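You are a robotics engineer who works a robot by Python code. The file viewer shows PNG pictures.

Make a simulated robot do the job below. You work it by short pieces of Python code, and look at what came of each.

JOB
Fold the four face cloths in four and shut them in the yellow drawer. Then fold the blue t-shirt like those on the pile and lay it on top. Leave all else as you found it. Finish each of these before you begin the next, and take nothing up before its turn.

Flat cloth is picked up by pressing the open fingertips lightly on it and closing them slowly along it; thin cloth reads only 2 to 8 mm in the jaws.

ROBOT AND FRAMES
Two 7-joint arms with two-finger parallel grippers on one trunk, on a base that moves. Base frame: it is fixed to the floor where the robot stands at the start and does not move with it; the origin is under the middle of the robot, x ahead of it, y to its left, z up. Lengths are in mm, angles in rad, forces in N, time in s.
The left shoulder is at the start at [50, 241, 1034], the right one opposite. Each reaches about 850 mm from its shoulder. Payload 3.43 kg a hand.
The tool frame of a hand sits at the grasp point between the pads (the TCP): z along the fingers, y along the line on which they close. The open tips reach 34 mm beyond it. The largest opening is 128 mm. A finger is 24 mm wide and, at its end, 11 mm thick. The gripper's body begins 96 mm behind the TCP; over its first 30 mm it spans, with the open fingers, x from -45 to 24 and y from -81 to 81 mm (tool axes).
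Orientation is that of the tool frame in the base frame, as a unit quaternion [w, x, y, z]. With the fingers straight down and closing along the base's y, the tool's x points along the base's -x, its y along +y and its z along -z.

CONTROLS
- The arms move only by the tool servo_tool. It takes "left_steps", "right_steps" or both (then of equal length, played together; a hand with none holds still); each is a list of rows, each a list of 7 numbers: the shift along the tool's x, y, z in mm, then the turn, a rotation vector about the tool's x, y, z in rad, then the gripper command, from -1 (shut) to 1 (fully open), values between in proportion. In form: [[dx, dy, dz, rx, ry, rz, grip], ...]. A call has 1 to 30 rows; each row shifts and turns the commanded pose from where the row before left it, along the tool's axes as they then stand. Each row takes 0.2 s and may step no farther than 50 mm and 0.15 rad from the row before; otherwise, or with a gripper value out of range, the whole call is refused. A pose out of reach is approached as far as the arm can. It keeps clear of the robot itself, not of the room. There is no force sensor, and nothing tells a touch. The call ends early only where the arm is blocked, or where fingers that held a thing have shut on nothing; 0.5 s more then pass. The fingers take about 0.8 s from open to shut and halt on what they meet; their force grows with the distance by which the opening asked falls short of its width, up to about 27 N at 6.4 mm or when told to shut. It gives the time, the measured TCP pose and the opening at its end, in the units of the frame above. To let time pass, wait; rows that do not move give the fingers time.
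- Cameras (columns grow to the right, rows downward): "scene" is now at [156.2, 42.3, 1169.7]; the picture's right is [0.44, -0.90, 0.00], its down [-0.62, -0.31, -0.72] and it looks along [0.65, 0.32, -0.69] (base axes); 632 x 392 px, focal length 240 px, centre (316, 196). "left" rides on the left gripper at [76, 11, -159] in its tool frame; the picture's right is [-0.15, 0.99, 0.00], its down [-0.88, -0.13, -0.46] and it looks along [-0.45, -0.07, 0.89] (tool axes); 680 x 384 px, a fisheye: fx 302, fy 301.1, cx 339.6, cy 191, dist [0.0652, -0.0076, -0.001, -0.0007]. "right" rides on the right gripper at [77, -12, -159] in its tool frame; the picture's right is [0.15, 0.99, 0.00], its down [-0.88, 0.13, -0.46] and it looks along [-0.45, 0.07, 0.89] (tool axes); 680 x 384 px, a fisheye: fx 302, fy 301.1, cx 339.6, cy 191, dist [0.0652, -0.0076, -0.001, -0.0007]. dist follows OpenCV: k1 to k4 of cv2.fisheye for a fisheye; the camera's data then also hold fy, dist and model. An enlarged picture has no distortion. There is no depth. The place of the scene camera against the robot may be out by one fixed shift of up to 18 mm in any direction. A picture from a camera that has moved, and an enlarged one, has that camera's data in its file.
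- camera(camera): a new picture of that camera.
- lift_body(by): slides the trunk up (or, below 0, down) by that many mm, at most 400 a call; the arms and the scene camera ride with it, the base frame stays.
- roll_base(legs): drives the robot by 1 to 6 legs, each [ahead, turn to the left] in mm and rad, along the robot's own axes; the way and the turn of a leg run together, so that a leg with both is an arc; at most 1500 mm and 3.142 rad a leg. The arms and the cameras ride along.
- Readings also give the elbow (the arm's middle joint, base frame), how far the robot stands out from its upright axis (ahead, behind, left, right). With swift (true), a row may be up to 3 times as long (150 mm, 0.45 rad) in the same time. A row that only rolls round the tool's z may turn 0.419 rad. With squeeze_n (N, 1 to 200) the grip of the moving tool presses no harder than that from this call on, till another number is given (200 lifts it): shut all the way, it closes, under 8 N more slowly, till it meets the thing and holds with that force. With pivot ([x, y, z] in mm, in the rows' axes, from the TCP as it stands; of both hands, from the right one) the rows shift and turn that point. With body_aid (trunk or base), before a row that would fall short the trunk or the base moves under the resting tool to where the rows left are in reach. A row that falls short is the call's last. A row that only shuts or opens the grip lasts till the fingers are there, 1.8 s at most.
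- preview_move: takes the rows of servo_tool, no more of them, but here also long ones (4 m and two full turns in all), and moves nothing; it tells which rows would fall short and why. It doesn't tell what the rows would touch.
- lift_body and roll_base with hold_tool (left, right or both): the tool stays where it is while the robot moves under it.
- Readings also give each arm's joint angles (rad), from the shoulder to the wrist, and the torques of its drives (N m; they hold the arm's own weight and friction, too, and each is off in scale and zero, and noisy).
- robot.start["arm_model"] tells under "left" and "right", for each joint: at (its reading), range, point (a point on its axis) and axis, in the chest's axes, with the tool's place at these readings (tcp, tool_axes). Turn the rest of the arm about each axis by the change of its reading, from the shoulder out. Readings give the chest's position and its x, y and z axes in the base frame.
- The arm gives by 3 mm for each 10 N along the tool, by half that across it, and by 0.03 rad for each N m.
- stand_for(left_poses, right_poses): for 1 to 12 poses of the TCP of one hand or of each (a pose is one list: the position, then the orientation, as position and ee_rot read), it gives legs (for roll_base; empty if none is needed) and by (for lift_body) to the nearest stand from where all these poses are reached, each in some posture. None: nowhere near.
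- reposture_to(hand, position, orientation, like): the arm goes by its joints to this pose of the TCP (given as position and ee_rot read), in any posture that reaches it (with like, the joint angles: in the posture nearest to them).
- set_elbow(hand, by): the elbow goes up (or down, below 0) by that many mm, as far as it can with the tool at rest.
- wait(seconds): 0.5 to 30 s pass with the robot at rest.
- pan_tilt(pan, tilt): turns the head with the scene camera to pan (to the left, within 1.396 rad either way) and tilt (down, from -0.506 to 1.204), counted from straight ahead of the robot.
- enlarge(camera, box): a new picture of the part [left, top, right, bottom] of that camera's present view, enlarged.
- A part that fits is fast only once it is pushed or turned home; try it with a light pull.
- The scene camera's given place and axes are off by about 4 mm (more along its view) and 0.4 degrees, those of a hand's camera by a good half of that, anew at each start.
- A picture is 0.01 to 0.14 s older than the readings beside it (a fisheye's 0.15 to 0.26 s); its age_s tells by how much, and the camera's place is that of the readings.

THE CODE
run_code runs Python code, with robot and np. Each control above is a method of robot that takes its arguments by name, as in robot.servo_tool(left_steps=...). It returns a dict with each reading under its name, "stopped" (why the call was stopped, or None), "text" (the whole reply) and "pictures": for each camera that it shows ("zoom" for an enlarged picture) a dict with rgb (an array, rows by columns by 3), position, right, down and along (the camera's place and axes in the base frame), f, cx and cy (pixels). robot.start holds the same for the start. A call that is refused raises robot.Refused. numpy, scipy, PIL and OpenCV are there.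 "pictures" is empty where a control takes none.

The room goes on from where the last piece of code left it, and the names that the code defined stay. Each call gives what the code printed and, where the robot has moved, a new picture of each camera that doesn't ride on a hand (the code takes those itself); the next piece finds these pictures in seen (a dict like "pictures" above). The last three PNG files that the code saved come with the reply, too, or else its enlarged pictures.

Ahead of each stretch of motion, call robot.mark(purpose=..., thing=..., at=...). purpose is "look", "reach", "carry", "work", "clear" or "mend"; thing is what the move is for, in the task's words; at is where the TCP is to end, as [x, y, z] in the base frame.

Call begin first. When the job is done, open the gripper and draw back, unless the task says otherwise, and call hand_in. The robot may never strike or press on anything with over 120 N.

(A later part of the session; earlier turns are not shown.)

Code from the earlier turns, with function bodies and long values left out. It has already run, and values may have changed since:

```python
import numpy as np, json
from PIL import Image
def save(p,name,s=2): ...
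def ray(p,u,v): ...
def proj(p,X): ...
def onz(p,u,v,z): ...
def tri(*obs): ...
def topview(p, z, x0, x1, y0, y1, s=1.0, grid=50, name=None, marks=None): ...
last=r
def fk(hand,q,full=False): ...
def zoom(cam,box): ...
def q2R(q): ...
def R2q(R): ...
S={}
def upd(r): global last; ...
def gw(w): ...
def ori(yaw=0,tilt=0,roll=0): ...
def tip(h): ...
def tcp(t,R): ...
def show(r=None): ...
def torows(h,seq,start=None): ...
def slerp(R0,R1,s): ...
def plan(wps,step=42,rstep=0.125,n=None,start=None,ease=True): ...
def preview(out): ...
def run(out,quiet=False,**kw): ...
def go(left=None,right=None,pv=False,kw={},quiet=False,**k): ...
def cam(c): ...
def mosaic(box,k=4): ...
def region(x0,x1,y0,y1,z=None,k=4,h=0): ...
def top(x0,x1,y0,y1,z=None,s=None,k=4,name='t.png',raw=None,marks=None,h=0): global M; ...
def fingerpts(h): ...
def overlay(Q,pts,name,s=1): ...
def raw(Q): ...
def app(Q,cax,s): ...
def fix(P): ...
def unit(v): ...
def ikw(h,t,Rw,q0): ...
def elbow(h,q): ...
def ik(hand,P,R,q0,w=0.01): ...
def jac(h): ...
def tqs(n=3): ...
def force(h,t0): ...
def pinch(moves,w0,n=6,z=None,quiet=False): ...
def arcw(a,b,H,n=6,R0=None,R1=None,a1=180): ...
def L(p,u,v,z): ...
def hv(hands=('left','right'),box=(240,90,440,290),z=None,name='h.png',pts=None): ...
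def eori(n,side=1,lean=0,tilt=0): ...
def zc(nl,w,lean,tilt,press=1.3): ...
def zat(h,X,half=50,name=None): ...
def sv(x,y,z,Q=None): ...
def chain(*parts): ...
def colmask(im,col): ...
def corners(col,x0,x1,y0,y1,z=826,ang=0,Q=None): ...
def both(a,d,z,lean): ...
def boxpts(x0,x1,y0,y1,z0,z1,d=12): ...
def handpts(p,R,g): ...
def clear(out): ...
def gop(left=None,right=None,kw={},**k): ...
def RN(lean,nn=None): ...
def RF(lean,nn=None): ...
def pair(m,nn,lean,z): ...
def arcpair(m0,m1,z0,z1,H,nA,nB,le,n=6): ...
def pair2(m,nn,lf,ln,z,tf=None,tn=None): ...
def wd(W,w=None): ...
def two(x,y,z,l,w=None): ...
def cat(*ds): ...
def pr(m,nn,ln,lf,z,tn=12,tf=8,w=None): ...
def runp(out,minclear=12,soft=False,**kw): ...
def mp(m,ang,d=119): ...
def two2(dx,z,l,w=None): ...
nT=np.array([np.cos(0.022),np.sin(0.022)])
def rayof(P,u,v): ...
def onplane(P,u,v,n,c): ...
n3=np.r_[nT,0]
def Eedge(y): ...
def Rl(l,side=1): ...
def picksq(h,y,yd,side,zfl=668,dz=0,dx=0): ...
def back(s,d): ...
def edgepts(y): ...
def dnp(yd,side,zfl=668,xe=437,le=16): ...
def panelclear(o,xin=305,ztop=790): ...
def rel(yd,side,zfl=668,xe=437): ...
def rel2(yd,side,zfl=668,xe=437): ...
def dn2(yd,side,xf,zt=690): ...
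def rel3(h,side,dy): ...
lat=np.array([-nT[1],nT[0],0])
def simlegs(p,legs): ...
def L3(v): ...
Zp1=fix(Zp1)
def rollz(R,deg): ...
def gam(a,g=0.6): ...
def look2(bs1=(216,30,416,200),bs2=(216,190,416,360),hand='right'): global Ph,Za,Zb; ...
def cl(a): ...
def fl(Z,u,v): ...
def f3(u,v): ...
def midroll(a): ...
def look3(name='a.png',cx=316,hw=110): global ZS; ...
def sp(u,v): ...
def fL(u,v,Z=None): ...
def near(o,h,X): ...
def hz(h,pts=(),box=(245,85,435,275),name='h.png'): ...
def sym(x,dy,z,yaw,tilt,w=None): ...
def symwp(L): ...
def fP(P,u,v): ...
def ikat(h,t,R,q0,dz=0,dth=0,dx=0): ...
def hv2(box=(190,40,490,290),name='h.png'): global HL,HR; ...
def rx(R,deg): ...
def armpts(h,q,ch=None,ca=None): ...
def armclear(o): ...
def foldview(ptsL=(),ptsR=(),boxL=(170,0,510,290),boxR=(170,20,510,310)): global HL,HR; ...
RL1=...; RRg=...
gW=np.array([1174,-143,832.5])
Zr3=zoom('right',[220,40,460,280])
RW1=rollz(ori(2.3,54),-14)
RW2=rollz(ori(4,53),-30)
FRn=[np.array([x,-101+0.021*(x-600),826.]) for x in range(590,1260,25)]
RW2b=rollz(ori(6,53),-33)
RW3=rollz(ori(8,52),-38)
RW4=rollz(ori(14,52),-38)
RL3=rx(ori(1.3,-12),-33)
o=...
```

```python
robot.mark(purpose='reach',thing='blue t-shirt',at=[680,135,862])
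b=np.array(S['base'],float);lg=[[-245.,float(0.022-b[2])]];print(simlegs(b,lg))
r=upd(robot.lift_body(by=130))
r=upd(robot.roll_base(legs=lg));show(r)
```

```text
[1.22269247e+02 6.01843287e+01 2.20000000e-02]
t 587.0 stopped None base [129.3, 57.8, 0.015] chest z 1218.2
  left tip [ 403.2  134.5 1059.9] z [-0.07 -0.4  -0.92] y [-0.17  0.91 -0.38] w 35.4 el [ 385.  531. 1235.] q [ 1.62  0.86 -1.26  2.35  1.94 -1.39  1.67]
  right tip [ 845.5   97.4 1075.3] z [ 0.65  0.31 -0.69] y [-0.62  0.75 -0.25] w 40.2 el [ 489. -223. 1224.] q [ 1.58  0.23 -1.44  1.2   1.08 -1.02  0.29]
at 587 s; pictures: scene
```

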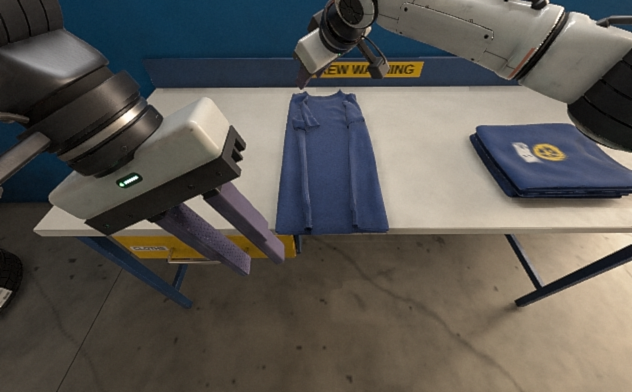

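```python
Zp2=zoom('scene',[462,112,632,217]);Image.fromarray(cl(gam(Zp2['rgb']))).resize((1264,784),Image.LANCZOS).save('a.png');Zp2=fix(Zp2)
top(540,1300,-200,280,z=828,k=4)
```

```text
at 587 s; pictures: a.png, t.png
```

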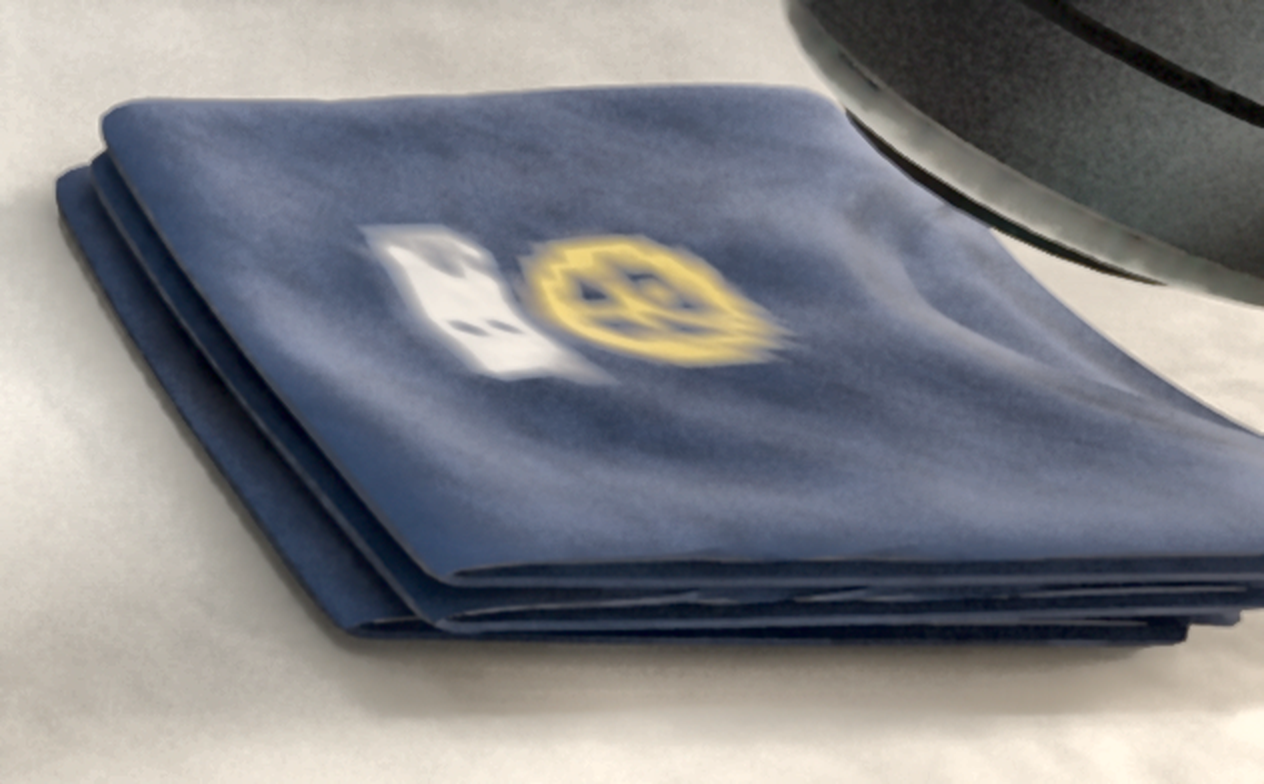

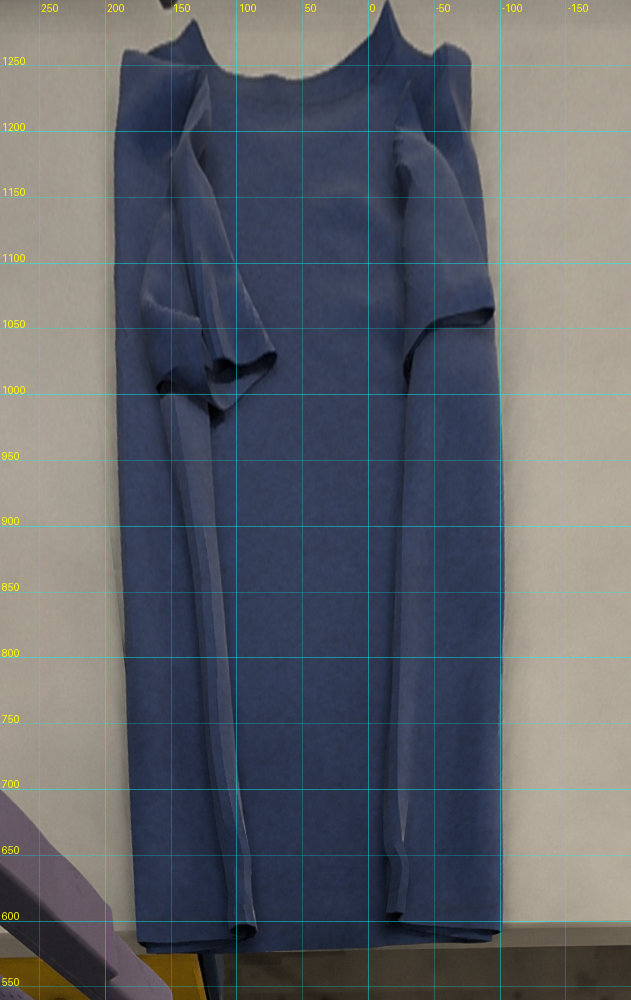

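```python
for nm,a,b in [('top nearL',(680,643),(450,578)),('top farL',(102,405),(103,122)),('bot nearL',(668,728),(352,630)),('logo dots',(548,410),(485,326)),('logo c',(627,300),(655,292)),('bot nearR',(1108,358),(1185,640)),('farR',(600,74),(800,88))]:
    print(nm,tri((Zp1,a[0]/2,a[1]/2),(Zp2,b[0]/2,b[1]/2)))
for z in (860,865,870): print(z,[onz(Zp1,u/2,v/2,z).round()[:2].tolist() for u,v in [(1133,228),(1048,178),(765,100),(620,73)]])
RPl=eori(nT,1,0);RPr=eori(nT,-1,0)
pl=np.array([690,140,828.]);pr=np.array([694,-62,828.])
o=plan({'left':[((560,160,960),ori(-55,0),50),(pl+[-8,0,40],RPl,56)],'right':[((770,-20,960),ori(62,18),50),(pr+[4,0,40],RPr,56)]},step=40)
print(preview(o),clear(o),armclear(o)[0])
```

```text
top nearL (array([ 650.3, -395.5,  914.4]), [0.2, 0.2])
top farL (array([ 908. , -400.6,  904.5]), [2.5, 2.5])
bot nearL (array([ 677.7, -414. ,  857.4]), [0.7, 0.7])
logo dots (array([ 791.4, -495.2,  895.1]), [0.2, 0.2])
logo c (array([ 784.9, -536.3,  918.2]), [1.4, 1.4])
bot nearR (array([ 648.4, -638.9,  890. ]), [0.1, 0.1])
farR (array([ 945.3, -708.7,  895.4]), [0.6, 0.6])
860 [[720.0, -777.0], [773.0, -795.0], [921.0, -789.0], [995.0, -775.0]]
865 [[715.0, -769.0], [768.0, -787.0], [914.0, -780.0], [987.0, -766.0]]
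870 [[710.0, -760.0], [762.0, -778.0], [907.0, -772.0], [979.0, -758.0]]
every row is in reach (75, 16, 998) [196, 202, 208, 213, 217, 221, 213, 203, 193, 183, 174, 164, 155, 138, 121, 105, 93]
at 587 s; pictures: scene
```

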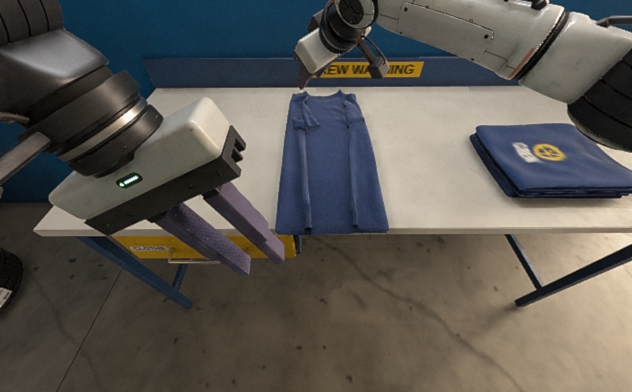

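```python
o=plan({'left':[((560,160,960),ori(-55,0),50),(pl+[-8,0,40],RPl,56),(pl+[0,0,10],RPl,56)],'right':[((770,-20,960),ori(62,18),50),(pr+[4,0,40],RPr,56),(pr+[0,0,10],RPr,56)]},step=40)
runp(o)
tl=S['left']['tq'].copy();tr_=S['right']['tq'].copy()
gop(left=[(pl+[0,0,-1.5],None,None)],right=[(pr+[0,0,-1.5],None,None)],n=2)
print(force('left',tl),force('right',tr_))
robot.mark(purpose='work',thing='blue t-shirt',at=[655,140,862])
gop(left=[(pl+[0,0,-1.5]-35*n3,None,None)],right=[(pr+[0,0,-1.5]-35*n3,None,None)],n=4)
Za=zoom('scene',[256,190,416,270]);Image.fromarray(cl(gam(Za['rgb']))).resize((1264,784),Image.LANCZOS).save('a.png');Za=fix(Za)
hv2(box=(170,20,510,310))
```

```text
clear (74, 17, 968)
t 591.2 stopped None base [128.8, 57.8, 0.015] chest z 1218.2
  left tip [690.  140.1 837.3] z [-0. -0. -1.] y [ 1.    0.03 -0.  ] w 54.3 el [ 474.  343. 1154.] q [ 1.36  0.17 -1.58  1.    1.42 -1.42 -0.73]
  right tip [693.7 -61.6 837.7] z [-0.  0. -1.] y [-1.   -0.02  0.  ] w 56.2 el [ 475. -261. 1158.] q [ 1.37  0.35 -1.58  1.12  1.44 -1.41 -0.79]
  rows 18 err {'left': array([ 0.1,  0.1, -0.7]), 'right': array([-0.2,  0.3, -0.3])}
clear (74, 0, 956)
t 592.0 stopped None base [128.8, 57.8, 0.015] chest z 1218.3
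  left tip [690.  140.6 827.1] z [-0. -0. -1.] y [ 1.    0.03 -0.  ] w 54.3 el [ 473.  342. 1149.] q [ 1.35  0.17 -1.58  0.98  1.41 -1.41 -0.73]
  right tip [694.1 -62.5 827.1] z [-0.  0. -1.] y [-1.   -0.02  0.  ] w 56.2 el [ 474. -260. 1152.] q [ 1.35  0.35 -1.59  1.11  1.43 -1.4  -0.8 ]
  rows 2 err {'left': array([0. , 0.6, 0.6]), 'right': array([ 0.1, -0.5,  0.6])}
[ 0.5  0.5 -0.8] [-0.5 -0.9  2.4]
clear (75, 3, 956)
t 593.5 stopped None base [128.8, 57.8, 0.015] chest z 1218.6
  left tip [655.  139.2 827. ] z [ 0.  0. -1.] y [1.   0.03 0.  ] w 54.3 el [ 469.  369. 1150.] q [ 1.35  0.26 -1.61  1.21  1.4  -1.4  -0.59]
  right tip [659.2 -62.8 826.1] z [-0.  0. -1.] y [-1.   -0.02  0.  ] w 56.2 el [ 465. -286. 1151.] q [ 1.34  0.44 -1.6   1.32  1.4  -1.4  -0.68]
  rows 4 err {'left': array([-0.1, -0. ,  0.5]), 'right': array([ 0.1, -0. , -0.4])}
at 595 s; pictures: scene, a.png, h.png
```

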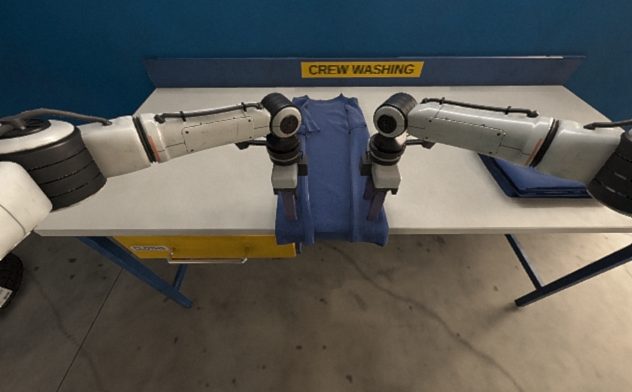

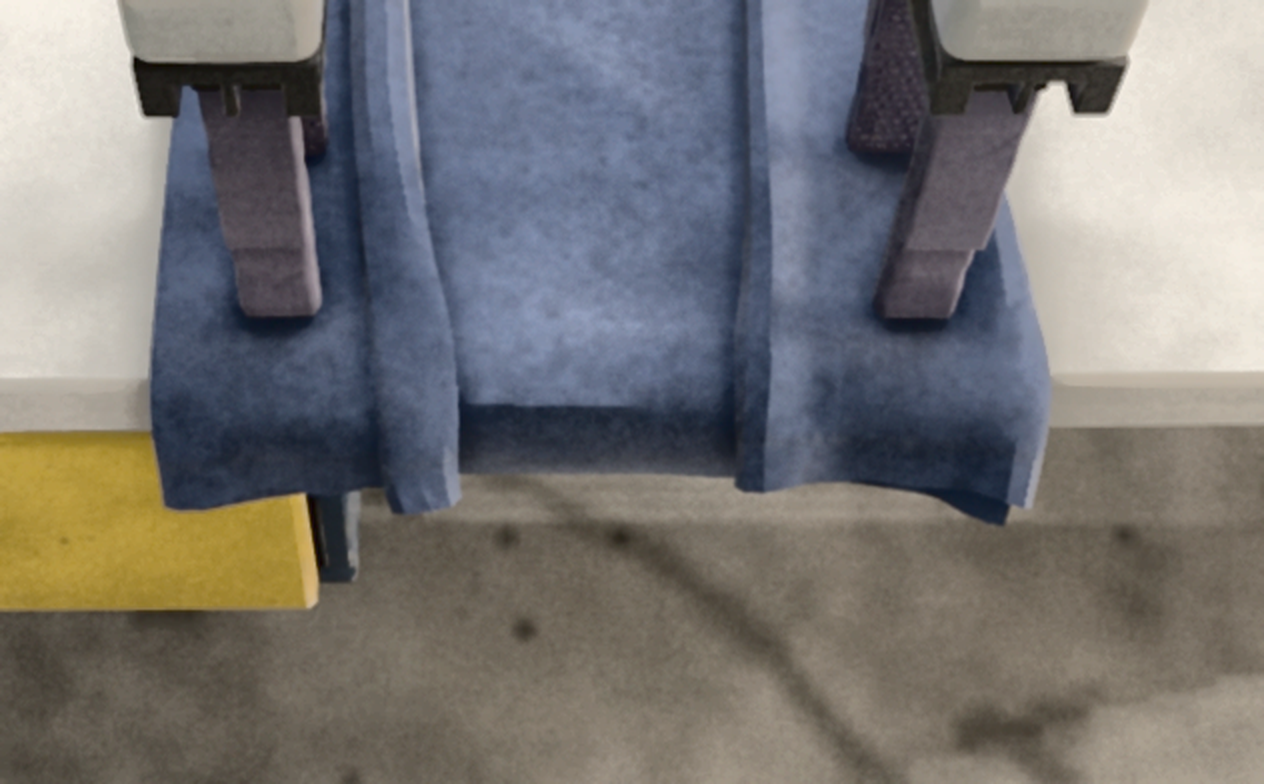

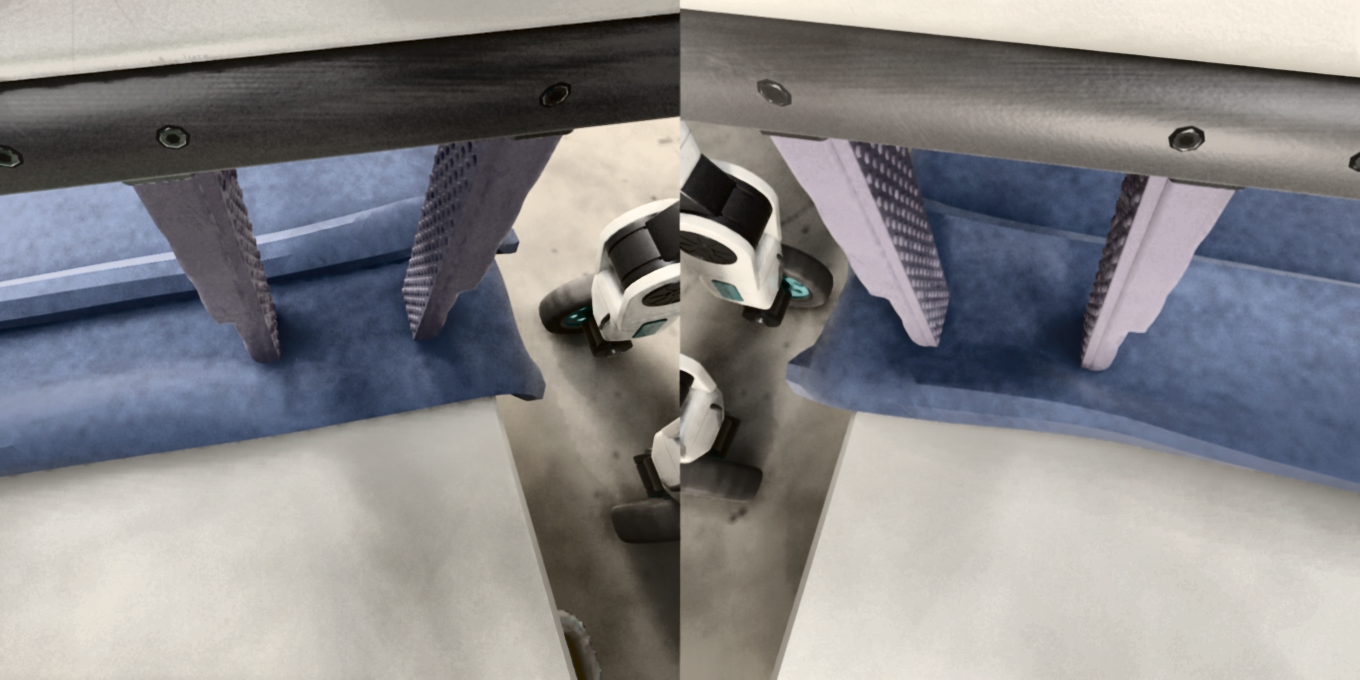

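```python
import inspect
show()
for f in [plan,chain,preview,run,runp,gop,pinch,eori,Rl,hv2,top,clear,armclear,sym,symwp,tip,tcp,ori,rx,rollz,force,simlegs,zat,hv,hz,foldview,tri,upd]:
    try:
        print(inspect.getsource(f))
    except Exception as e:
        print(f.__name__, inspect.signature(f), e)
```

```text
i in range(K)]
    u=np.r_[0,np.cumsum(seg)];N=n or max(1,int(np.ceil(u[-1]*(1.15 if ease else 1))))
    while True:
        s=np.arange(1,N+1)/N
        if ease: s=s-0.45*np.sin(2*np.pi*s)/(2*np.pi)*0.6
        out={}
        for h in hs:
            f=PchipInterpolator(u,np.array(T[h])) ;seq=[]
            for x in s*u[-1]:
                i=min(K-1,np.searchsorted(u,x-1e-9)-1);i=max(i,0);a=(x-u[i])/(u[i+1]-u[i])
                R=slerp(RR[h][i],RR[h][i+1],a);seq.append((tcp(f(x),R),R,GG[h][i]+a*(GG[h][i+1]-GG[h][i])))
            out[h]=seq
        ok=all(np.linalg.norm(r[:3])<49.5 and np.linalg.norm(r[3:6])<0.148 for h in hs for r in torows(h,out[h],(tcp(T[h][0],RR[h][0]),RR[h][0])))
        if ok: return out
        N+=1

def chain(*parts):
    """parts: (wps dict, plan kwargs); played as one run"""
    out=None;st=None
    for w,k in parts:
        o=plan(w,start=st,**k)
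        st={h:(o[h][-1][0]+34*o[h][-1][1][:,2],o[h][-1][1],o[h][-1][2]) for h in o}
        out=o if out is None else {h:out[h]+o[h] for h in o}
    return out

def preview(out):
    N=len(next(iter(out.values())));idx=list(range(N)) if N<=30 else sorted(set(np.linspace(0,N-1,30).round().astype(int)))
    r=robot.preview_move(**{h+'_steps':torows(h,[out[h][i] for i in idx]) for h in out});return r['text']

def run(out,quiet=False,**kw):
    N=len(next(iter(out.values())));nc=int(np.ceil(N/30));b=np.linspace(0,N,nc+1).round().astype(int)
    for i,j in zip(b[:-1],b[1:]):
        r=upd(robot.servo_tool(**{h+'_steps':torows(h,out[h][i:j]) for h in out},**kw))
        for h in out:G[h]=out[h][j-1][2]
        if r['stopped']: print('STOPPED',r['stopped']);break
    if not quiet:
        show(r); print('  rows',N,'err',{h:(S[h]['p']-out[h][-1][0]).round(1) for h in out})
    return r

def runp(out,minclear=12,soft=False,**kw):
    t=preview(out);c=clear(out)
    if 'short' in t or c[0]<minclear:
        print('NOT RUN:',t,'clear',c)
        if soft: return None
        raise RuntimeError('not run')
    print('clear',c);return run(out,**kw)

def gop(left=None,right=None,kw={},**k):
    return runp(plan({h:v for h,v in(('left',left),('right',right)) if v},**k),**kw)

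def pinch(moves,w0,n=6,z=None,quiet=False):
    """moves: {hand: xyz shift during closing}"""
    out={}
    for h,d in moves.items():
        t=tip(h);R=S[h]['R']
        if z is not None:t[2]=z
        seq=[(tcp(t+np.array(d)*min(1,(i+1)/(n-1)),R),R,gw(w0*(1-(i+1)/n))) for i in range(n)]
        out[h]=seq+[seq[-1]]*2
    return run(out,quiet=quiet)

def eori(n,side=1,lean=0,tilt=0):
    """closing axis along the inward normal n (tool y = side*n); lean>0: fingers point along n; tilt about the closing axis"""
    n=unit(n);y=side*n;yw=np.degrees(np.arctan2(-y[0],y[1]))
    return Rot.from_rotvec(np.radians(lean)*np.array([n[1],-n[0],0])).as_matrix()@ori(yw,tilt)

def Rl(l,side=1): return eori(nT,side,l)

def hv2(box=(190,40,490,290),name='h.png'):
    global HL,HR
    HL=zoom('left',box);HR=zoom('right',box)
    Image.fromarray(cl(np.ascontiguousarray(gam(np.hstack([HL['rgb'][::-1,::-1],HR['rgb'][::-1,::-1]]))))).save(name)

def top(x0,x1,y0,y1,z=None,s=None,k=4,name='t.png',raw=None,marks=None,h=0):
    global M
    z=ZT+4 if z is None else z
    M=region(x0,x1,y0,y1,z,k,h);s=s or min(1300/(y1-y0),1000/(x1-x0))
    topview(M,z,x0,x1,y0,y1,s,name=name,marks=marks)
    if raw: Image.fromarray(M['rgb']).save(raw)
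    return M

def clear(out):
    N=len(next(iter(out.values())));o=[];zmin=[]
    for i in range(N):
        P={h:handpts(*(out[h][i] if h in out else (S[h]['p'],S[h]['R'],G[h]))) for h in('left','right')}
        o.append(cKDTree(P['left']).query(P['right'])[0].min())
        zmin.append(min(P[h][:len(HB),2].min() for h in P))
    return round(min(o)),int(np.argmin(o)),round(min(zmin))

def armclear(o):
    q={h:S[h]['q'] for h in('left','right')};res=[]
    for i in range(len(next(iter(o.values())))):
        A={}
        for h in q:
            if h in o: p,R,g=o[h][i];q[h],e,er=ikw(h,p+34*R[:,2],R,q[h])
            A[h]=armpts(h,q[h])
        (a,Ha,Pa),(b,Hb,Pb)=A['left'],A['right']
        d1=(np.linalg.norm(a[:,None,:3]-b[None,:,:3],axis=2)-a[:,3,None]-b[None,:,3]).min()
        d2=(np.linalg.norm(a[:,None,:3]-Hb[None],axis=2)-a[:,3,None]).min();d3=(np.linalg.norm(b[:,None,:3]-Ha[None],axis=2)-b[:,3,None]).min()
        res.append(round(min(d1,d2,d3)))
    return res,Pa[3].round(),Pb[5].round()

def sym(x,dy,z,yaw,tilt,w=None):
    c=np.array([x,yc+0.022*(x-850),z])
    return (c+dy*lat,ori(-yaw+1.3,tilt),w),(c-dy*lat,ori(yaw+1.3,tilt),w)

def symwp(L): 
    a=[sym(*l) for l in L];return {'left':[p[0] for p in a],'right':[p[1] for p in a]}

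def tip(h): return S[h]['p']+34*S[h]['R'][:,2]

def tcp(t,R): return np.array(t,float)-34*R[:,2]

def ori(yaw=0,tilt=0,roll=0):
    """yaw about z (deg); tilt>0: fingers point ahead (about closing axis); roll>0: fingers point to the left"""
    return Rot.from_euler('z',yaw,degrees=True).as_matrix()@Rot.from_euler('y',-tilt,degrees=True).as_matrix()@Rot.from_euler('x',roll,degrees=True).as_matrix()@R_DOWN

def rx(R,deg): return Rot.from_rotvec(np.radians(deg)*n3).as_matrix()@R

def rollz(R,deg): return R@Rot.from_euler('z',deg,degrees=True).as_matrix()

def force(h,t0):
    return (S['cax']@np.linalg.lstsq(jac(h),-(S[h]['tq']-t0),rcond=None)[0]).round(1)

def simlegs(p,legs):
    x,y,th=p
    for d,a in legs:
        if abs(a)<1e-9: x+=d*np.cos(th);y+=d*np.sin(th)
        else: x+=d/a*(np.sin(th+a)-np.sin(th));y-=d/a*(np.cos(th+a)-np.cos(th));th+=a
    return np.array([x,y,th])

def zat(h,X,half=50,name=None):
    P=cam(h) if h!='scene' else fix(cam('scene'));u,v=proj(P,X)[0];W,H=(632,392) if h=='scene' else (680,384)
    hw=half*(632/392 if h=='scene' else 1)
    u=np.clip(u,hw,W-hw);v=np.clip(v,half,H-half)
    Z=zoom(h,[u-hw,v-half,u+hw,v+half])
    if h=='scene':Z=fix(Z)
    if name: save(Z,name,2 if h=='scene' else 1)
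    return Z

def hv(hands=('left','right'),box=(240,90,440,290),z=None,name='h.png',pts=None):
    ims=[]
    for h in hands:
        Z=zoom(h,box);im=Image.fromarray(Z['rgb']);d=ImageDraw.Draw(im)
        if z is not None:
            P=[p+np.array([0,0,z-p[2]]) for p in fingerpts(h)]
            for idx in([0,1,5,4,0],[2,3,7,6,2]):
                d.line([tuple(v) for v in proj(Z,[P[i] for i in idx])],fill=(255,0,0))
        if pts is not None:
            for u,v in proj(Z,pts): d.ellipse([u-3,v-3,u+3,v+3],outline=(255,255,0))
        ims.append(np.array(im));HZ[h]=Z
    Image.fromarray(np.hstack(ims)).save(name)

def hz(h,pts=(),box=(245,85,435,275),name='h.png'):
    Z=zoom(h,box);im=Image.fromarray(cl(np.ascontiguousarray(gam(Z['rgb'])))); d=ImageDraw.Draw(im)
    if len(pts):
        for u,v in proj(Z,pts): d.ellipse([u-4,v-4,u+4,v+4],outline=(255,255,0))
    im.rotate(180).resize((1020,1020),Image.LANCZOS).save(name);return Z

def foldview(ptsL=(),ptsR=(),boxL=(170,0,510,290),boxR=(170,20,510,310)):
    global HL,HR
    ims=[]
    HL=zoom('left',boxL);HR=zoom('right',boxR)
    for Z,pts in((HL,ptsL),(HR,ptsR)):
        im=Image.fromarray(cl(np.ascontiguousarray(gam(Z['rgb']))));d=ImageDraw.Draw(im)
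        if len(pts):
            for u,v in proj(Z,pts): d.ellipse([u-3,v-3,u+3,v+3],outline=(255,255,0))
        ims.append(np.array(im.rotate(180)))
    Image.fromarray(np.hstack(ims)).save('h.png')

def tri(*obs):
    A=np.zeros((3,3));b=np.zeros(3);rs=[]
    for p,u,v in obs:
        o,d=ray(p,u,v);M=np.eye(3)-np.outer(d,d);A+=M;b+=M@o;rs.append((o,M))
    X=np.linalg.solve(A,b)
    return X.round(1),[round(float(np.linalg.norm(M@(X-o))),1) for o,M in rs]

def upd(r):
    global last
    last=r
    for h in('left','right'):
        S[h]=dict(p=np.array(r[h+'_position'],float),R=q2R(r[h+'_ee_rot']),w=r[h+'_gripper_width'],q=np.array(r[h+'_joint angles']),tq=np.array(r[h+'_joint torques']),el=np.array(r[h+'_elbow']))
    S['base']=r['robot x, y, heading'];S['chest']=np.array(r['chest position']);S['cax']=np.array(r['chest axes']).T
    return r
at 595 s; pictures: none, as the robot has not moved
```

```python
show()
P=fix(cam('scene')); save(P,'s.png',2)
hv2()
```

```text
t 593.5 stopped None base [128.8, 57.8, 0.015] chest z 1218.6
  left tip [655.  139.2 827. ] z [ 0.  0. -1.] y [1.   0.03 0.  ] w 54.3 el [ 469.  369. 1150.] q [ 1.35  0.26 -1.61  1.21  1.4  -1.4  -0.59]
  right tip [659.2 -62.8 826.1] z [-0.  0. -1.] y [-1.   -0.02  0.  ] w 56.2 el [ 465. -286. 1151.] q [ 1.34  0.44 -1.6   1.32  1.4  -1.4  -0.68]
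at 595 s; pictures: s.png, h.png
```

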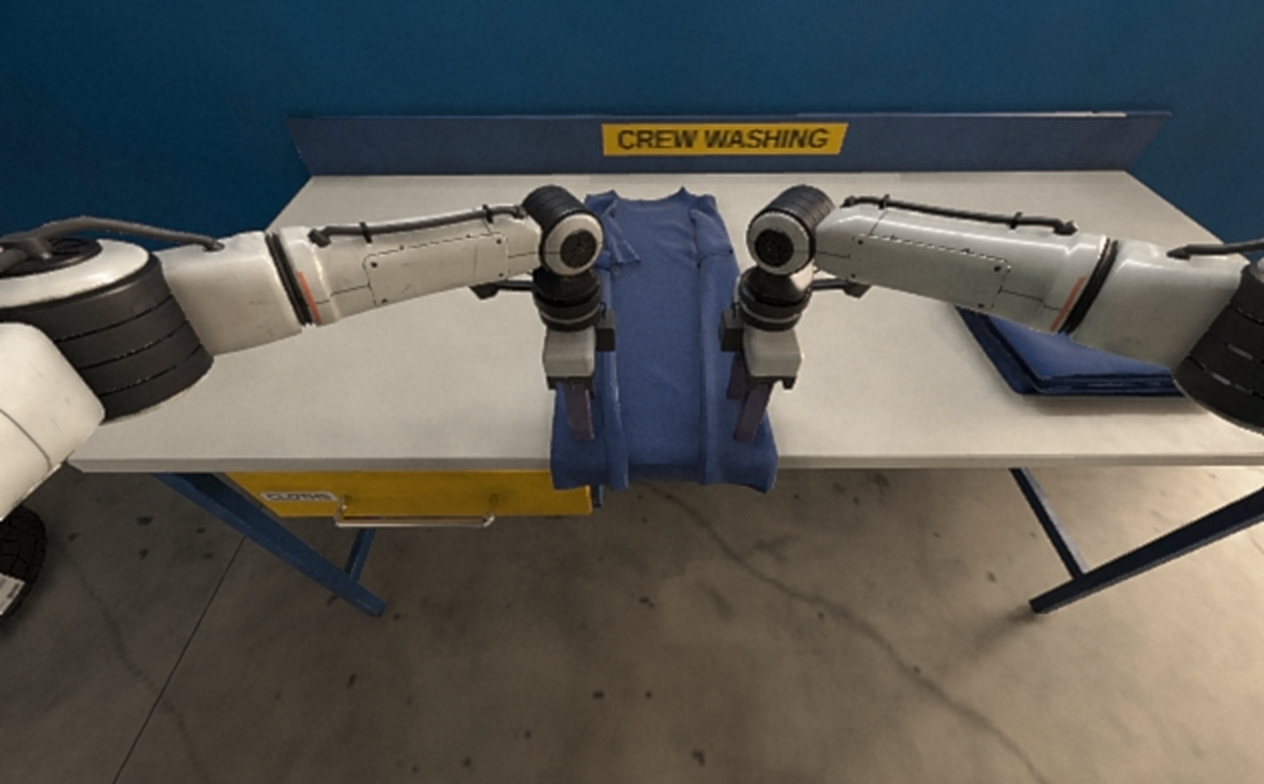

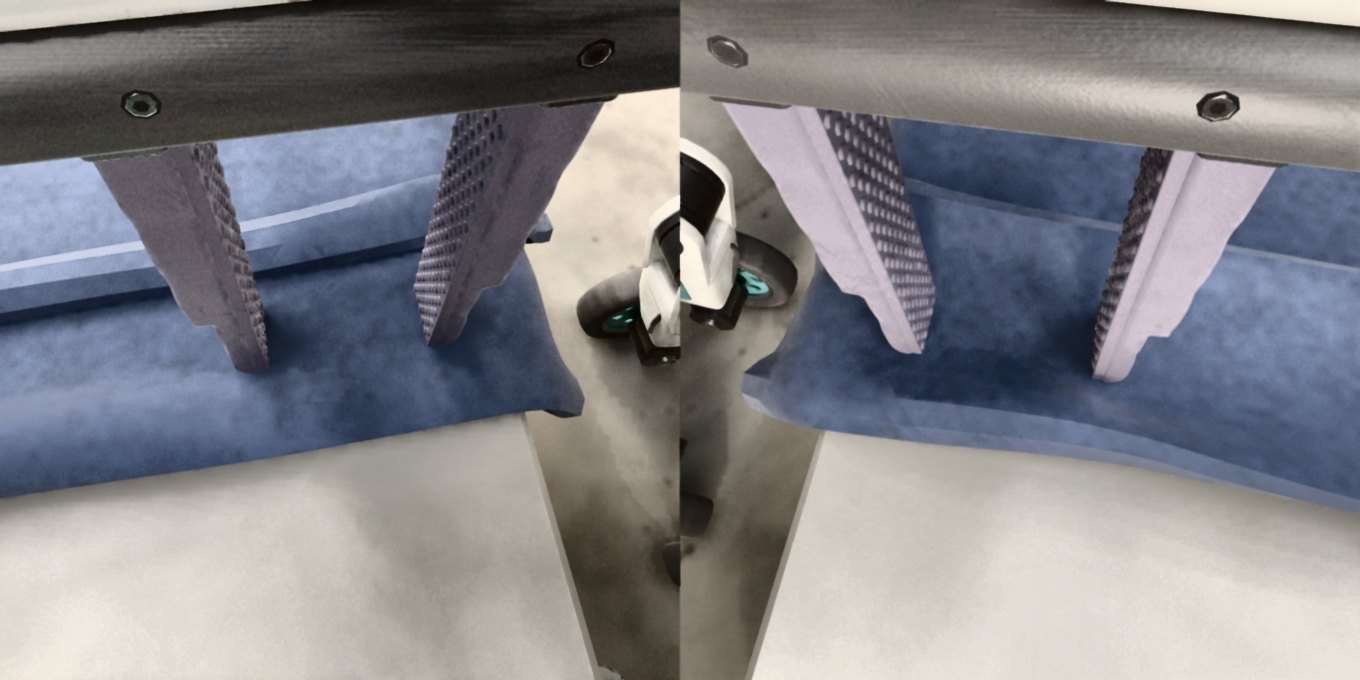

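```python
Z=fix(zoom('scene',[276,84,384,151])); Image.fromarray(cl(np.ascontiguousarray(gam(Z['rgb'])))).resize((1264,784),Image.LANCZOS).save('a.png')
Z2=fix(zoom('scene',[266,180,400,263])); Image.fromarray(cl(np.ascontiguousarray(gam(Z2['rgb'])))).resize((1264,784),Image.LANCZOS).save('b.png')
M=top(520,1280,-200,300,z=828)
im=np.array(Image.open('t.png').convert('RGB')); Image.fromarray(cl(np.ascontiguousarray(gam(im)))).save('t.png')
```

```text
at 595 s; pictures: a.png, b.png, t.png
```

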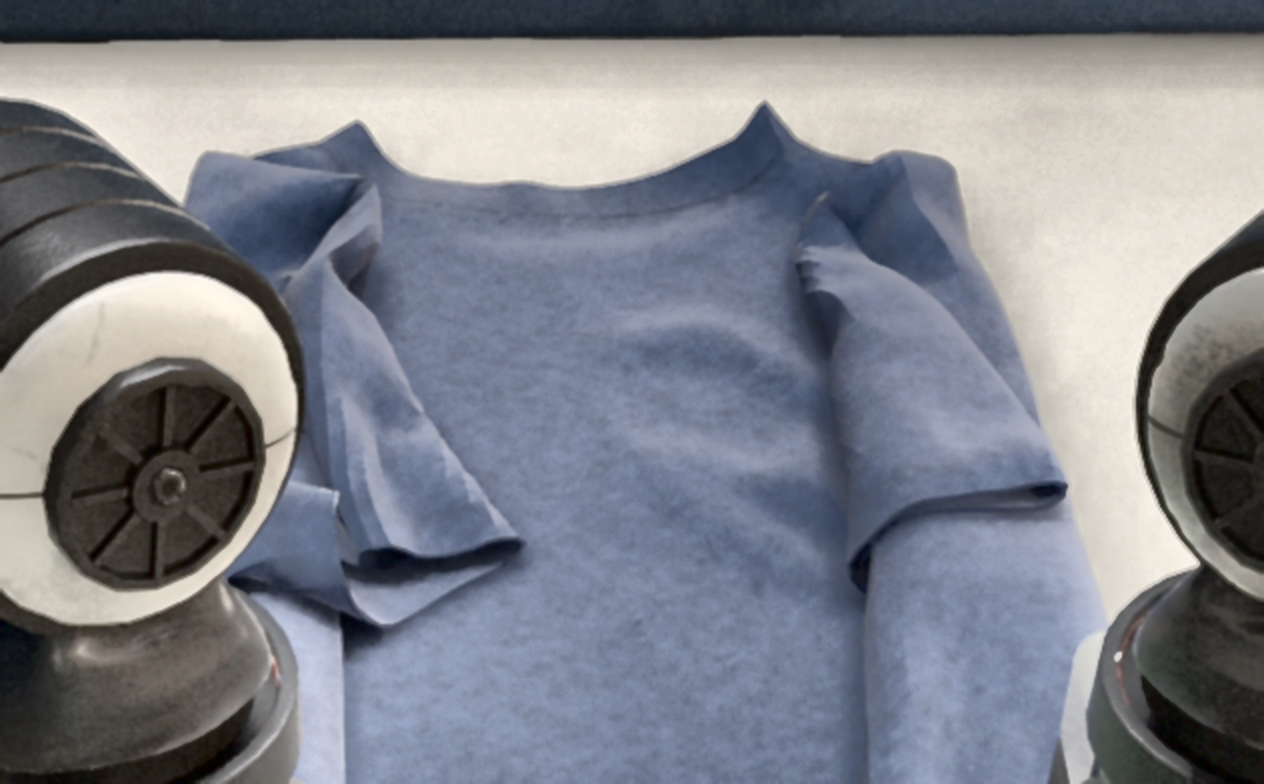

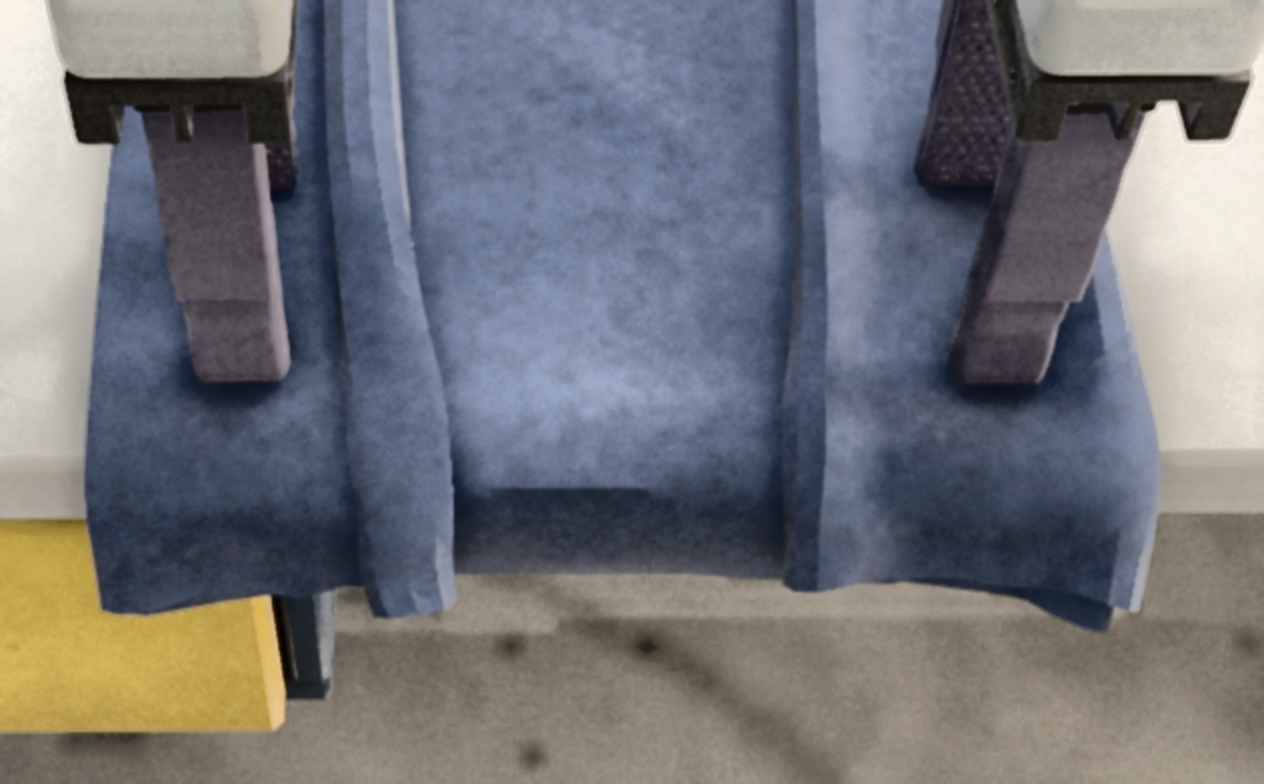

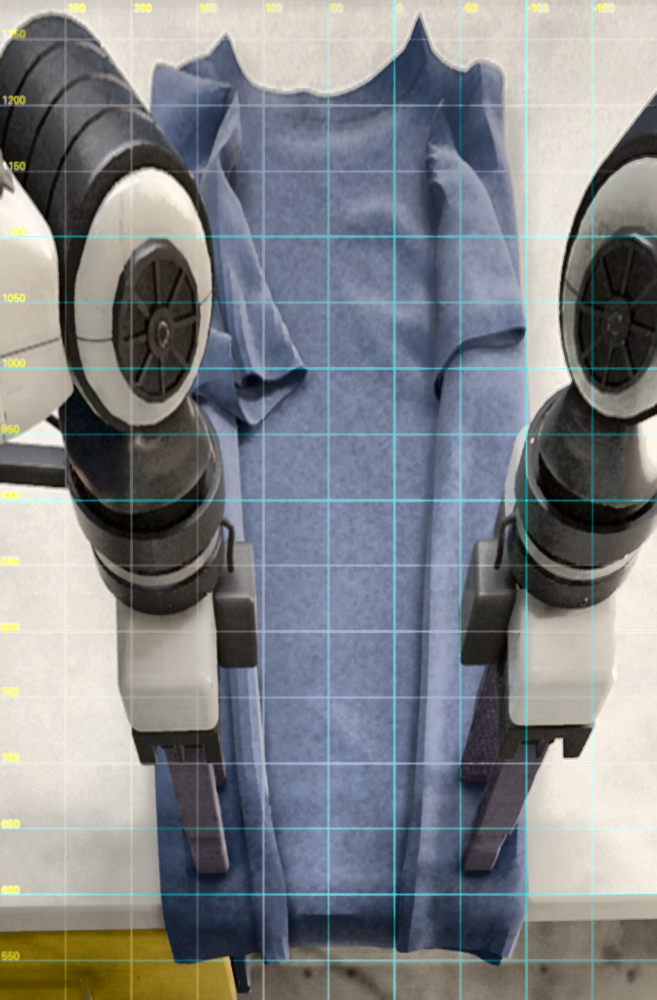

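```python
d=16*n3
robot.mark(purpose='work',thing='blue t-shirt',at=list(S['left']['p']+d))
gop(left=[(tip('left')+d,None,None)],right=[(tip('right')+d,None,None)],n=3)
Z2=fix(zoom('scene',[266,180,400,263])); Image.fromarray(cl(np.ascontiguousarray(gam(Z2['rgb'])))).resize((1264,784),Image.LANCZOS).save('b.png')
hv2()
```

```text
clear (75, 1, 956)
t 595.4 stopped None base [128.8, 57.8, 0.015] chest z 1218.6
  left tip [670.6 139.3 826.8] z [-0. -0. -1.] y [ 1.    0.03 -0.  ] w 54.3 el [ 471.  357. 1150.] q [ 1.35  0.22 -1.6   1.11  1.41 -1.4  -0.65]
  right tip [674.6 -62.3 826.5] z [-0.01  0.   -1.  ] y [-1.   -0.02  0.01] w 56.2 el [ 469. -274. 1150.] q [ 1.34  0.4  -1.58  1.23  1.41 -1.4  -0.73]
  rows 3 err {'left': array([-0.3, -0.3, -0.2]), 'right': array([-0.4,  0.1,  0.4])}
at 596 s; pictures: scene, b.png, h.png
```

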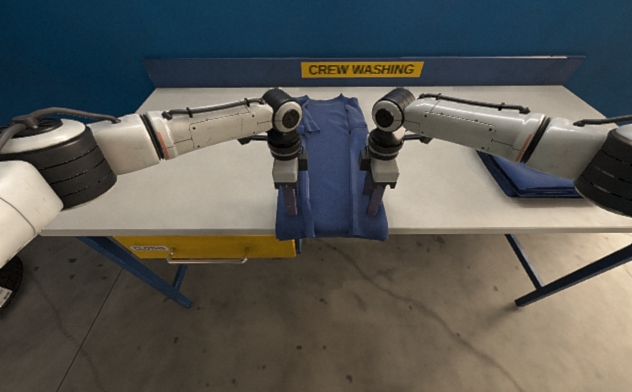

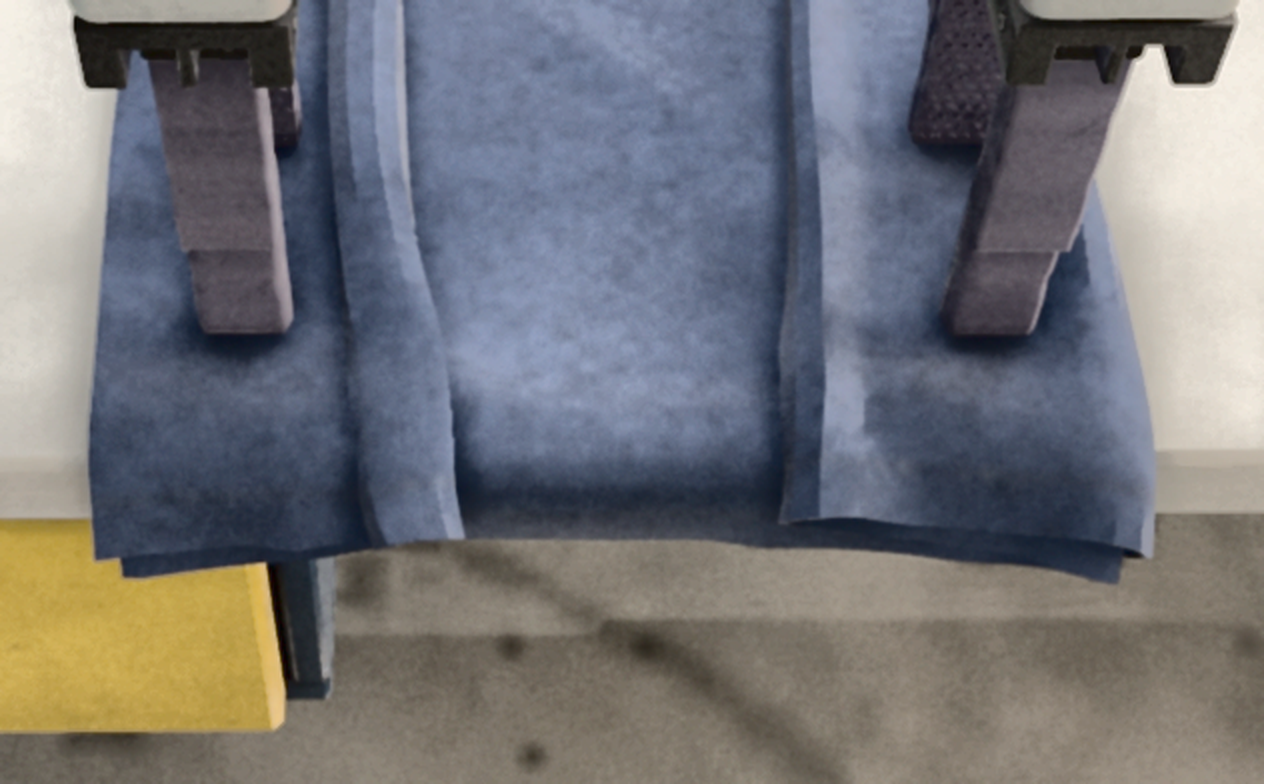

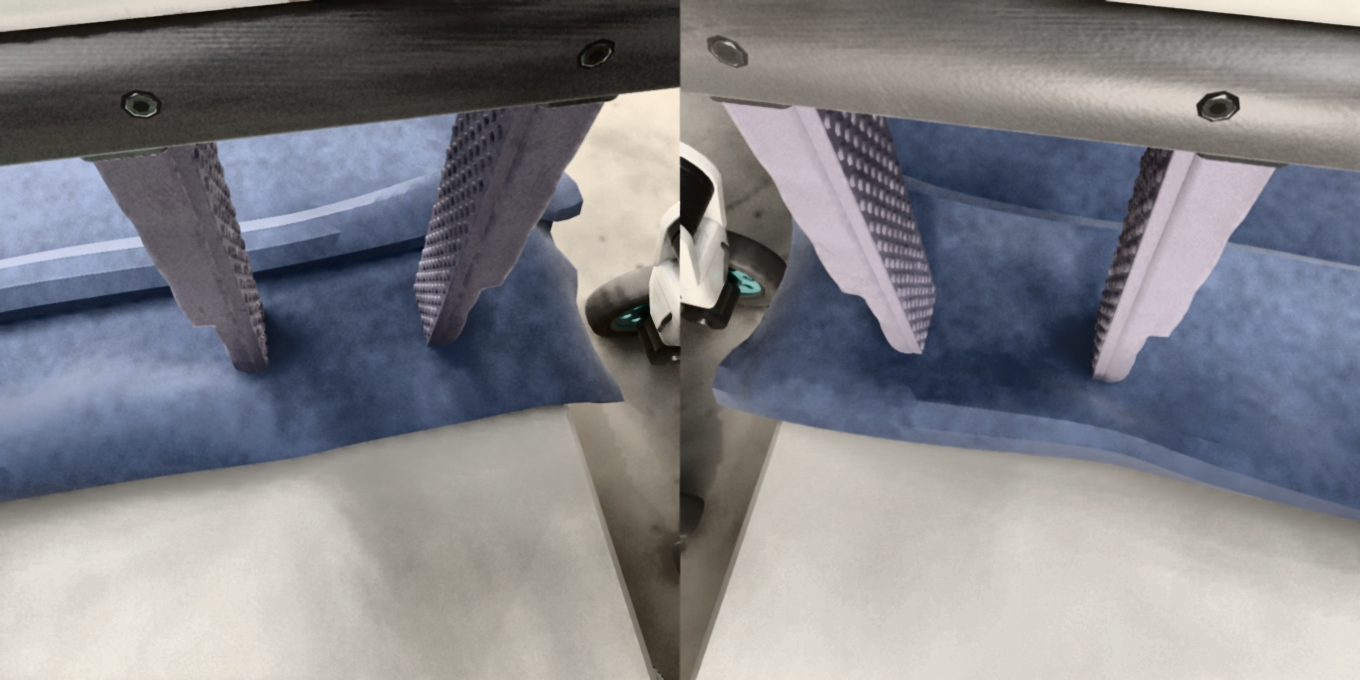

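```python
print(last['text'])
def P2(x,z,lean,w=None,dy=102,y0=38):
    c=np.array([x,y0+0.022*(x-590),z])
    return (c+dy*lat,Rl(lean,1),w),(c-dy*lat,Rl(lean,-1),w)
def W2(L):
    a=[P2(*l) for l in L];return {'left':[p[0] for p in a],'right':[p[1] for p in a]}
q={h:S[h]['q'] for h in('left','right')}
for dx,x,z,l in [(0,660,880,15),(-110,550,880,15),(-110,540,865,45),(-110,545,845,72),(-110,592,829,72),(-110,560,900,60),(-110,480,1030,40),(-110,420,1120,25),(240,770,1120,25),(240,850,1050,0),(240,920,930,-15),(240,950,850,-20)]:
    for h,p in zip(('left','right'),P2(x,z,l)):
        q[h],e,er=ikat(h,p[0],p[1],q[h],dx=dx);print(dx,x,z,l,h,q[h].round(2),round(e,1),round(er,3))
print([j['range'] for j in robot.start['arm_model']['left']['joints']] if 'joints' in robot.start['arm_model']['left'] else robot.start['arm_model']['left'])
```

```text
t: 595.4
left_position: [670.7, 139.3, 860.8]
left_ee_rot: [-0.001, 0.698, 0.716, -0.001]
left_gripper_width: 54.3
left_joint angles: [1.347, 0.216, -1.602, 1.112, 1.412, -1.405, -0.651]
left_joint torques: [16.82, -0.97, 4.89, 0.83, -0.02, 0.12, 0.08]
left_elbow: [471.0, 357.0, 1150.0]
right_position: [674.8, -62.4, 860.5]
right_ee_rot: [0.001, 0.714, -0.7, -0.003]
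right_gripper_width: 56.2
right_joint angles: [1.337, 0.398, -1.583, 1.225, 1.408, -1.401, -0.733]
right_joint torques: [15.96, -0.5, 5.27, 0.25, -0.38, -0.17, -0.02]
right_elbow: [469.0, -274.0, 1150.0]
left joints allow a turn about the tool's z of: [2.269, -3.665]
right joints allow a turn about the tool's z of: [3.84, -2.269]
trunk travel left (down, up): [-389.0, 12.0]
robot x, y, heading: [128.8, 57.8, 0.015]
stands out: [610.0, 280.0, 350.0, 410.0]
chest position: [127.1, 62.3, 1218.6]
chest axes: [[0.9998, 0.0182, 0.0], [-0.0182, 0.9998, 0.0], [0.0, 0.0, 1.0]]
head pan, tilt: [-0.002, 0.88]
0 660 880 15 left [ 1.41  0.4  -1.61  1.6   1.17 -1.39 -0.32] 0.0 0.0
0 660 880 15 right [ 1.39  0.58 -1.57  1.7   1.17 -1.38 -0.42] 0.0 0.0
-110 550 880 15 left [ 1.41  0.39 -1.61  1.6   1.17 -1.39 -0.31] 0.0 0.0
-110 550 880 15 right [ 1.39  0.59 -1.57  1.7   1.17 -1.38 -0.42] 0.0 0.0
-110 540 865 45 left [ 1.24  0.45 -1.78  1.98  0.36 -1.46  0.16] 0.0 0.0
-110 540 865 45 right [ 1.15  0.71 -1.69  2.09  0.3  -1.36  0.03] 0.0 0.0
-110 545 845 72 left [ 1.06  0.35 -2.05  1.83 -0.33 -1.61  0.47] 0.0 0.0
-110 545 845 72 right [ 0.94  0.63 -1.91  1.94 -0.51 -1.45  0.38] 0.0 0.0
-110 592 829 72 left [ 1.08  0.32 -2.03  1.65 -0.31 -1.45  0.5 ] 0.0 0.0
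-110 592 829 72 right [ 0.96  0.58 -1.88  1.76 -0.47 -1.31  0.42] 0.0 0.0
-110 560 900 60 left [ 1.26  0.43 -1.89  2.01  0.07 -1.54  0.29] 0.0 0.0
-110 560 900 60 right [ 1.15  0.7  -1.79  2.12 -0.04 -1.41  0.17] 0.0 0.0
-110 480 1030 40 left [ 1.51  0.46 -1.45  2.26  0.89 -1.8   0.11] 0.0 0.0
-110 480 1030 40 right [ 1.49  0.74 -1.41  2.39  0.9  -1.7  -0.02] 0.0 0.0
-110 420 1120 25 left [ 1.69  0.39 -1.14  2.13  1.47 -1.98  0.09] 0.0 0.0
-110 420 1120 25 right [ 1.72  0.68 -1.14  2.25  1.54 -1.9  -0.05] 0.0 0.0
240 770 1120 25 left [ 1.68  0.42 -1.14  2.15  1.47 -1.98  0.08] 0.0 0.0
240 770 1120 25 right [ 1.72  0.65 -1.15  2.24  1.54 -1.9  -0.03] 0.0 0.0
240 850 1050 0 left [ 1.54  0.33 -1.2   1.5   1.51 -1.92 -0.41] 0.0 0.0
240 850 1050 0 right [ 1.57  0.5  -1.25  1.58  1.58 -1.89 -0.49] 0.0 0.0
240 920 930 -15 left [ 1.45 -0.01 -1.32  0.58  1.44 -1.82 -0.98] 0.2 0.0
240 920 930 -15 right [ 1.45  0.16 -1.38  0.73  1.5  -1.82 -1.  ] 0.1 0.0
240 950 850 -20 left [ 1.38 -0.19 -1.36  0.13  1.41 -1.67 -1.24] 27.9 0.073
240 950 850 -20 right [ 1.38 -0.11 -1.42  0.13  1.46 -1.69 -1.33] 21.2 0.055
{'at': [-0.62238, 1.99194, 0.47787, 1.74184, 1.88129, -1.33832, 0.35919], 'range': [[-1.15192, 2.96706], [-0.40143, 2.56563], [-2.56563, 2.56563], [0.03491, 2.51327], [-2.86234, 2.86234], [-2.00713, 2.00713], [-3.00197, 3.00197]], 'point': [[50.0, 176.7, 0.0], [50.0, 241.1, 0.0], [72.2, 326.0, 30.9], [143.2, 520.3, 99.4], [238.7, 505.0, 83.2], [424.6, 435.5, 36.2], [424.6, 435.5, -18.8]], 'axis': [[0.0, -1.0, 0.0], [0.8125, 0.0, -0.583], [-0.2383, -0.9126, -0.3321], [-0.0988, 0.363, -0.9265], [-0.9115, 0.3406, 0.2307], [-0.35, -0.9367, 0.0001], [0.0002, 0.0, 1.0]], 'slides': [False, False, False, False, False, False, False], 'tcp': [424.6, 435.5, -199.8], 'tool_axes': [[-1.0, -0.0016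, 0.0002], [-0.0016, 1.0, 0.0], [-0.0002, 0.0, -1.0]]}
at 596 s; pictures: none, as the robot has not moved
```

```python
robot.mark(purpose='reach',thing='blue t-shirt',at=[560,140,840])
a=P2(668,850,4,58);b=P2(655,885,20,70)
runp(plan({'left':[(tip('left')+[0,0,22],None,None),b[0]],'right':[(tip('right')+[0,0,22],None,None),b[1]]}),quiet=True)
r=upd(robot.roll_base(legs=[[-110,0]]));show(r)
runp(plan(W2([(535,868,45,82),(535,843,74,90)])))
Z2=zat('scene',[585,38,810],38); Image.fromarray(cl(np.ascontiguousarray(gam(Z2['rgb'])))).resize((1264,784),Image.LANCZOS).save('b.png')
hv2()
```

```text
clear (74, 0, 979)
t 599.1 stopped None base [24.4, 63.1, 0.016] chest z 1217.9
  left tip [544.6 139.7 885.3] z [ 0.35  0.   -0.94] y [0.94 0.02 0.35] w 70.5 el [ 351.  418. 1182.] q [ 1.45  0.43 -1.68  1.72  1.09 -1.35 -0.2 ]
  right tip [549.1 -64.5 884.6] z [ 0.35  0.   -0.94] y [-0.94 -0.02 -0.35] w 70.2 el [ 337. -339. 1177.] q [ 1.42  0.62 -1.64  1.82  1.07 -1.33 -0.3 ]
clear (76, 5, 799)
t 601.4 stopped None base [23.9, 63.1, 0.016] chest z 1218.3
  left tip [532.6 138.4 843.2] z [ 0.96  0.02 -0.27] y [0.27 0.01 0.96] w 88.4 el [ 326.  385. 1073.] q [ 1.1   0.31 -2.16  1.83 -0.33 -1.68  0.56]
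  right tip [537.3 -65.  843.2] z [ 0.96  0.02 -0.28] y [-0.28 -0.01 -0.96] w 88.1 el [ 293. -334. 1062.] q [ 0.98  0.59 -2.02  1.93 -0.53 -1.53  0.46]
  rows 9 err {'left': array([-0.2, -0.2,  0.1]), 'right': array([0. , 0.2, 0.2])}
at 601 s; pictures: scene, b.png, h.png
```

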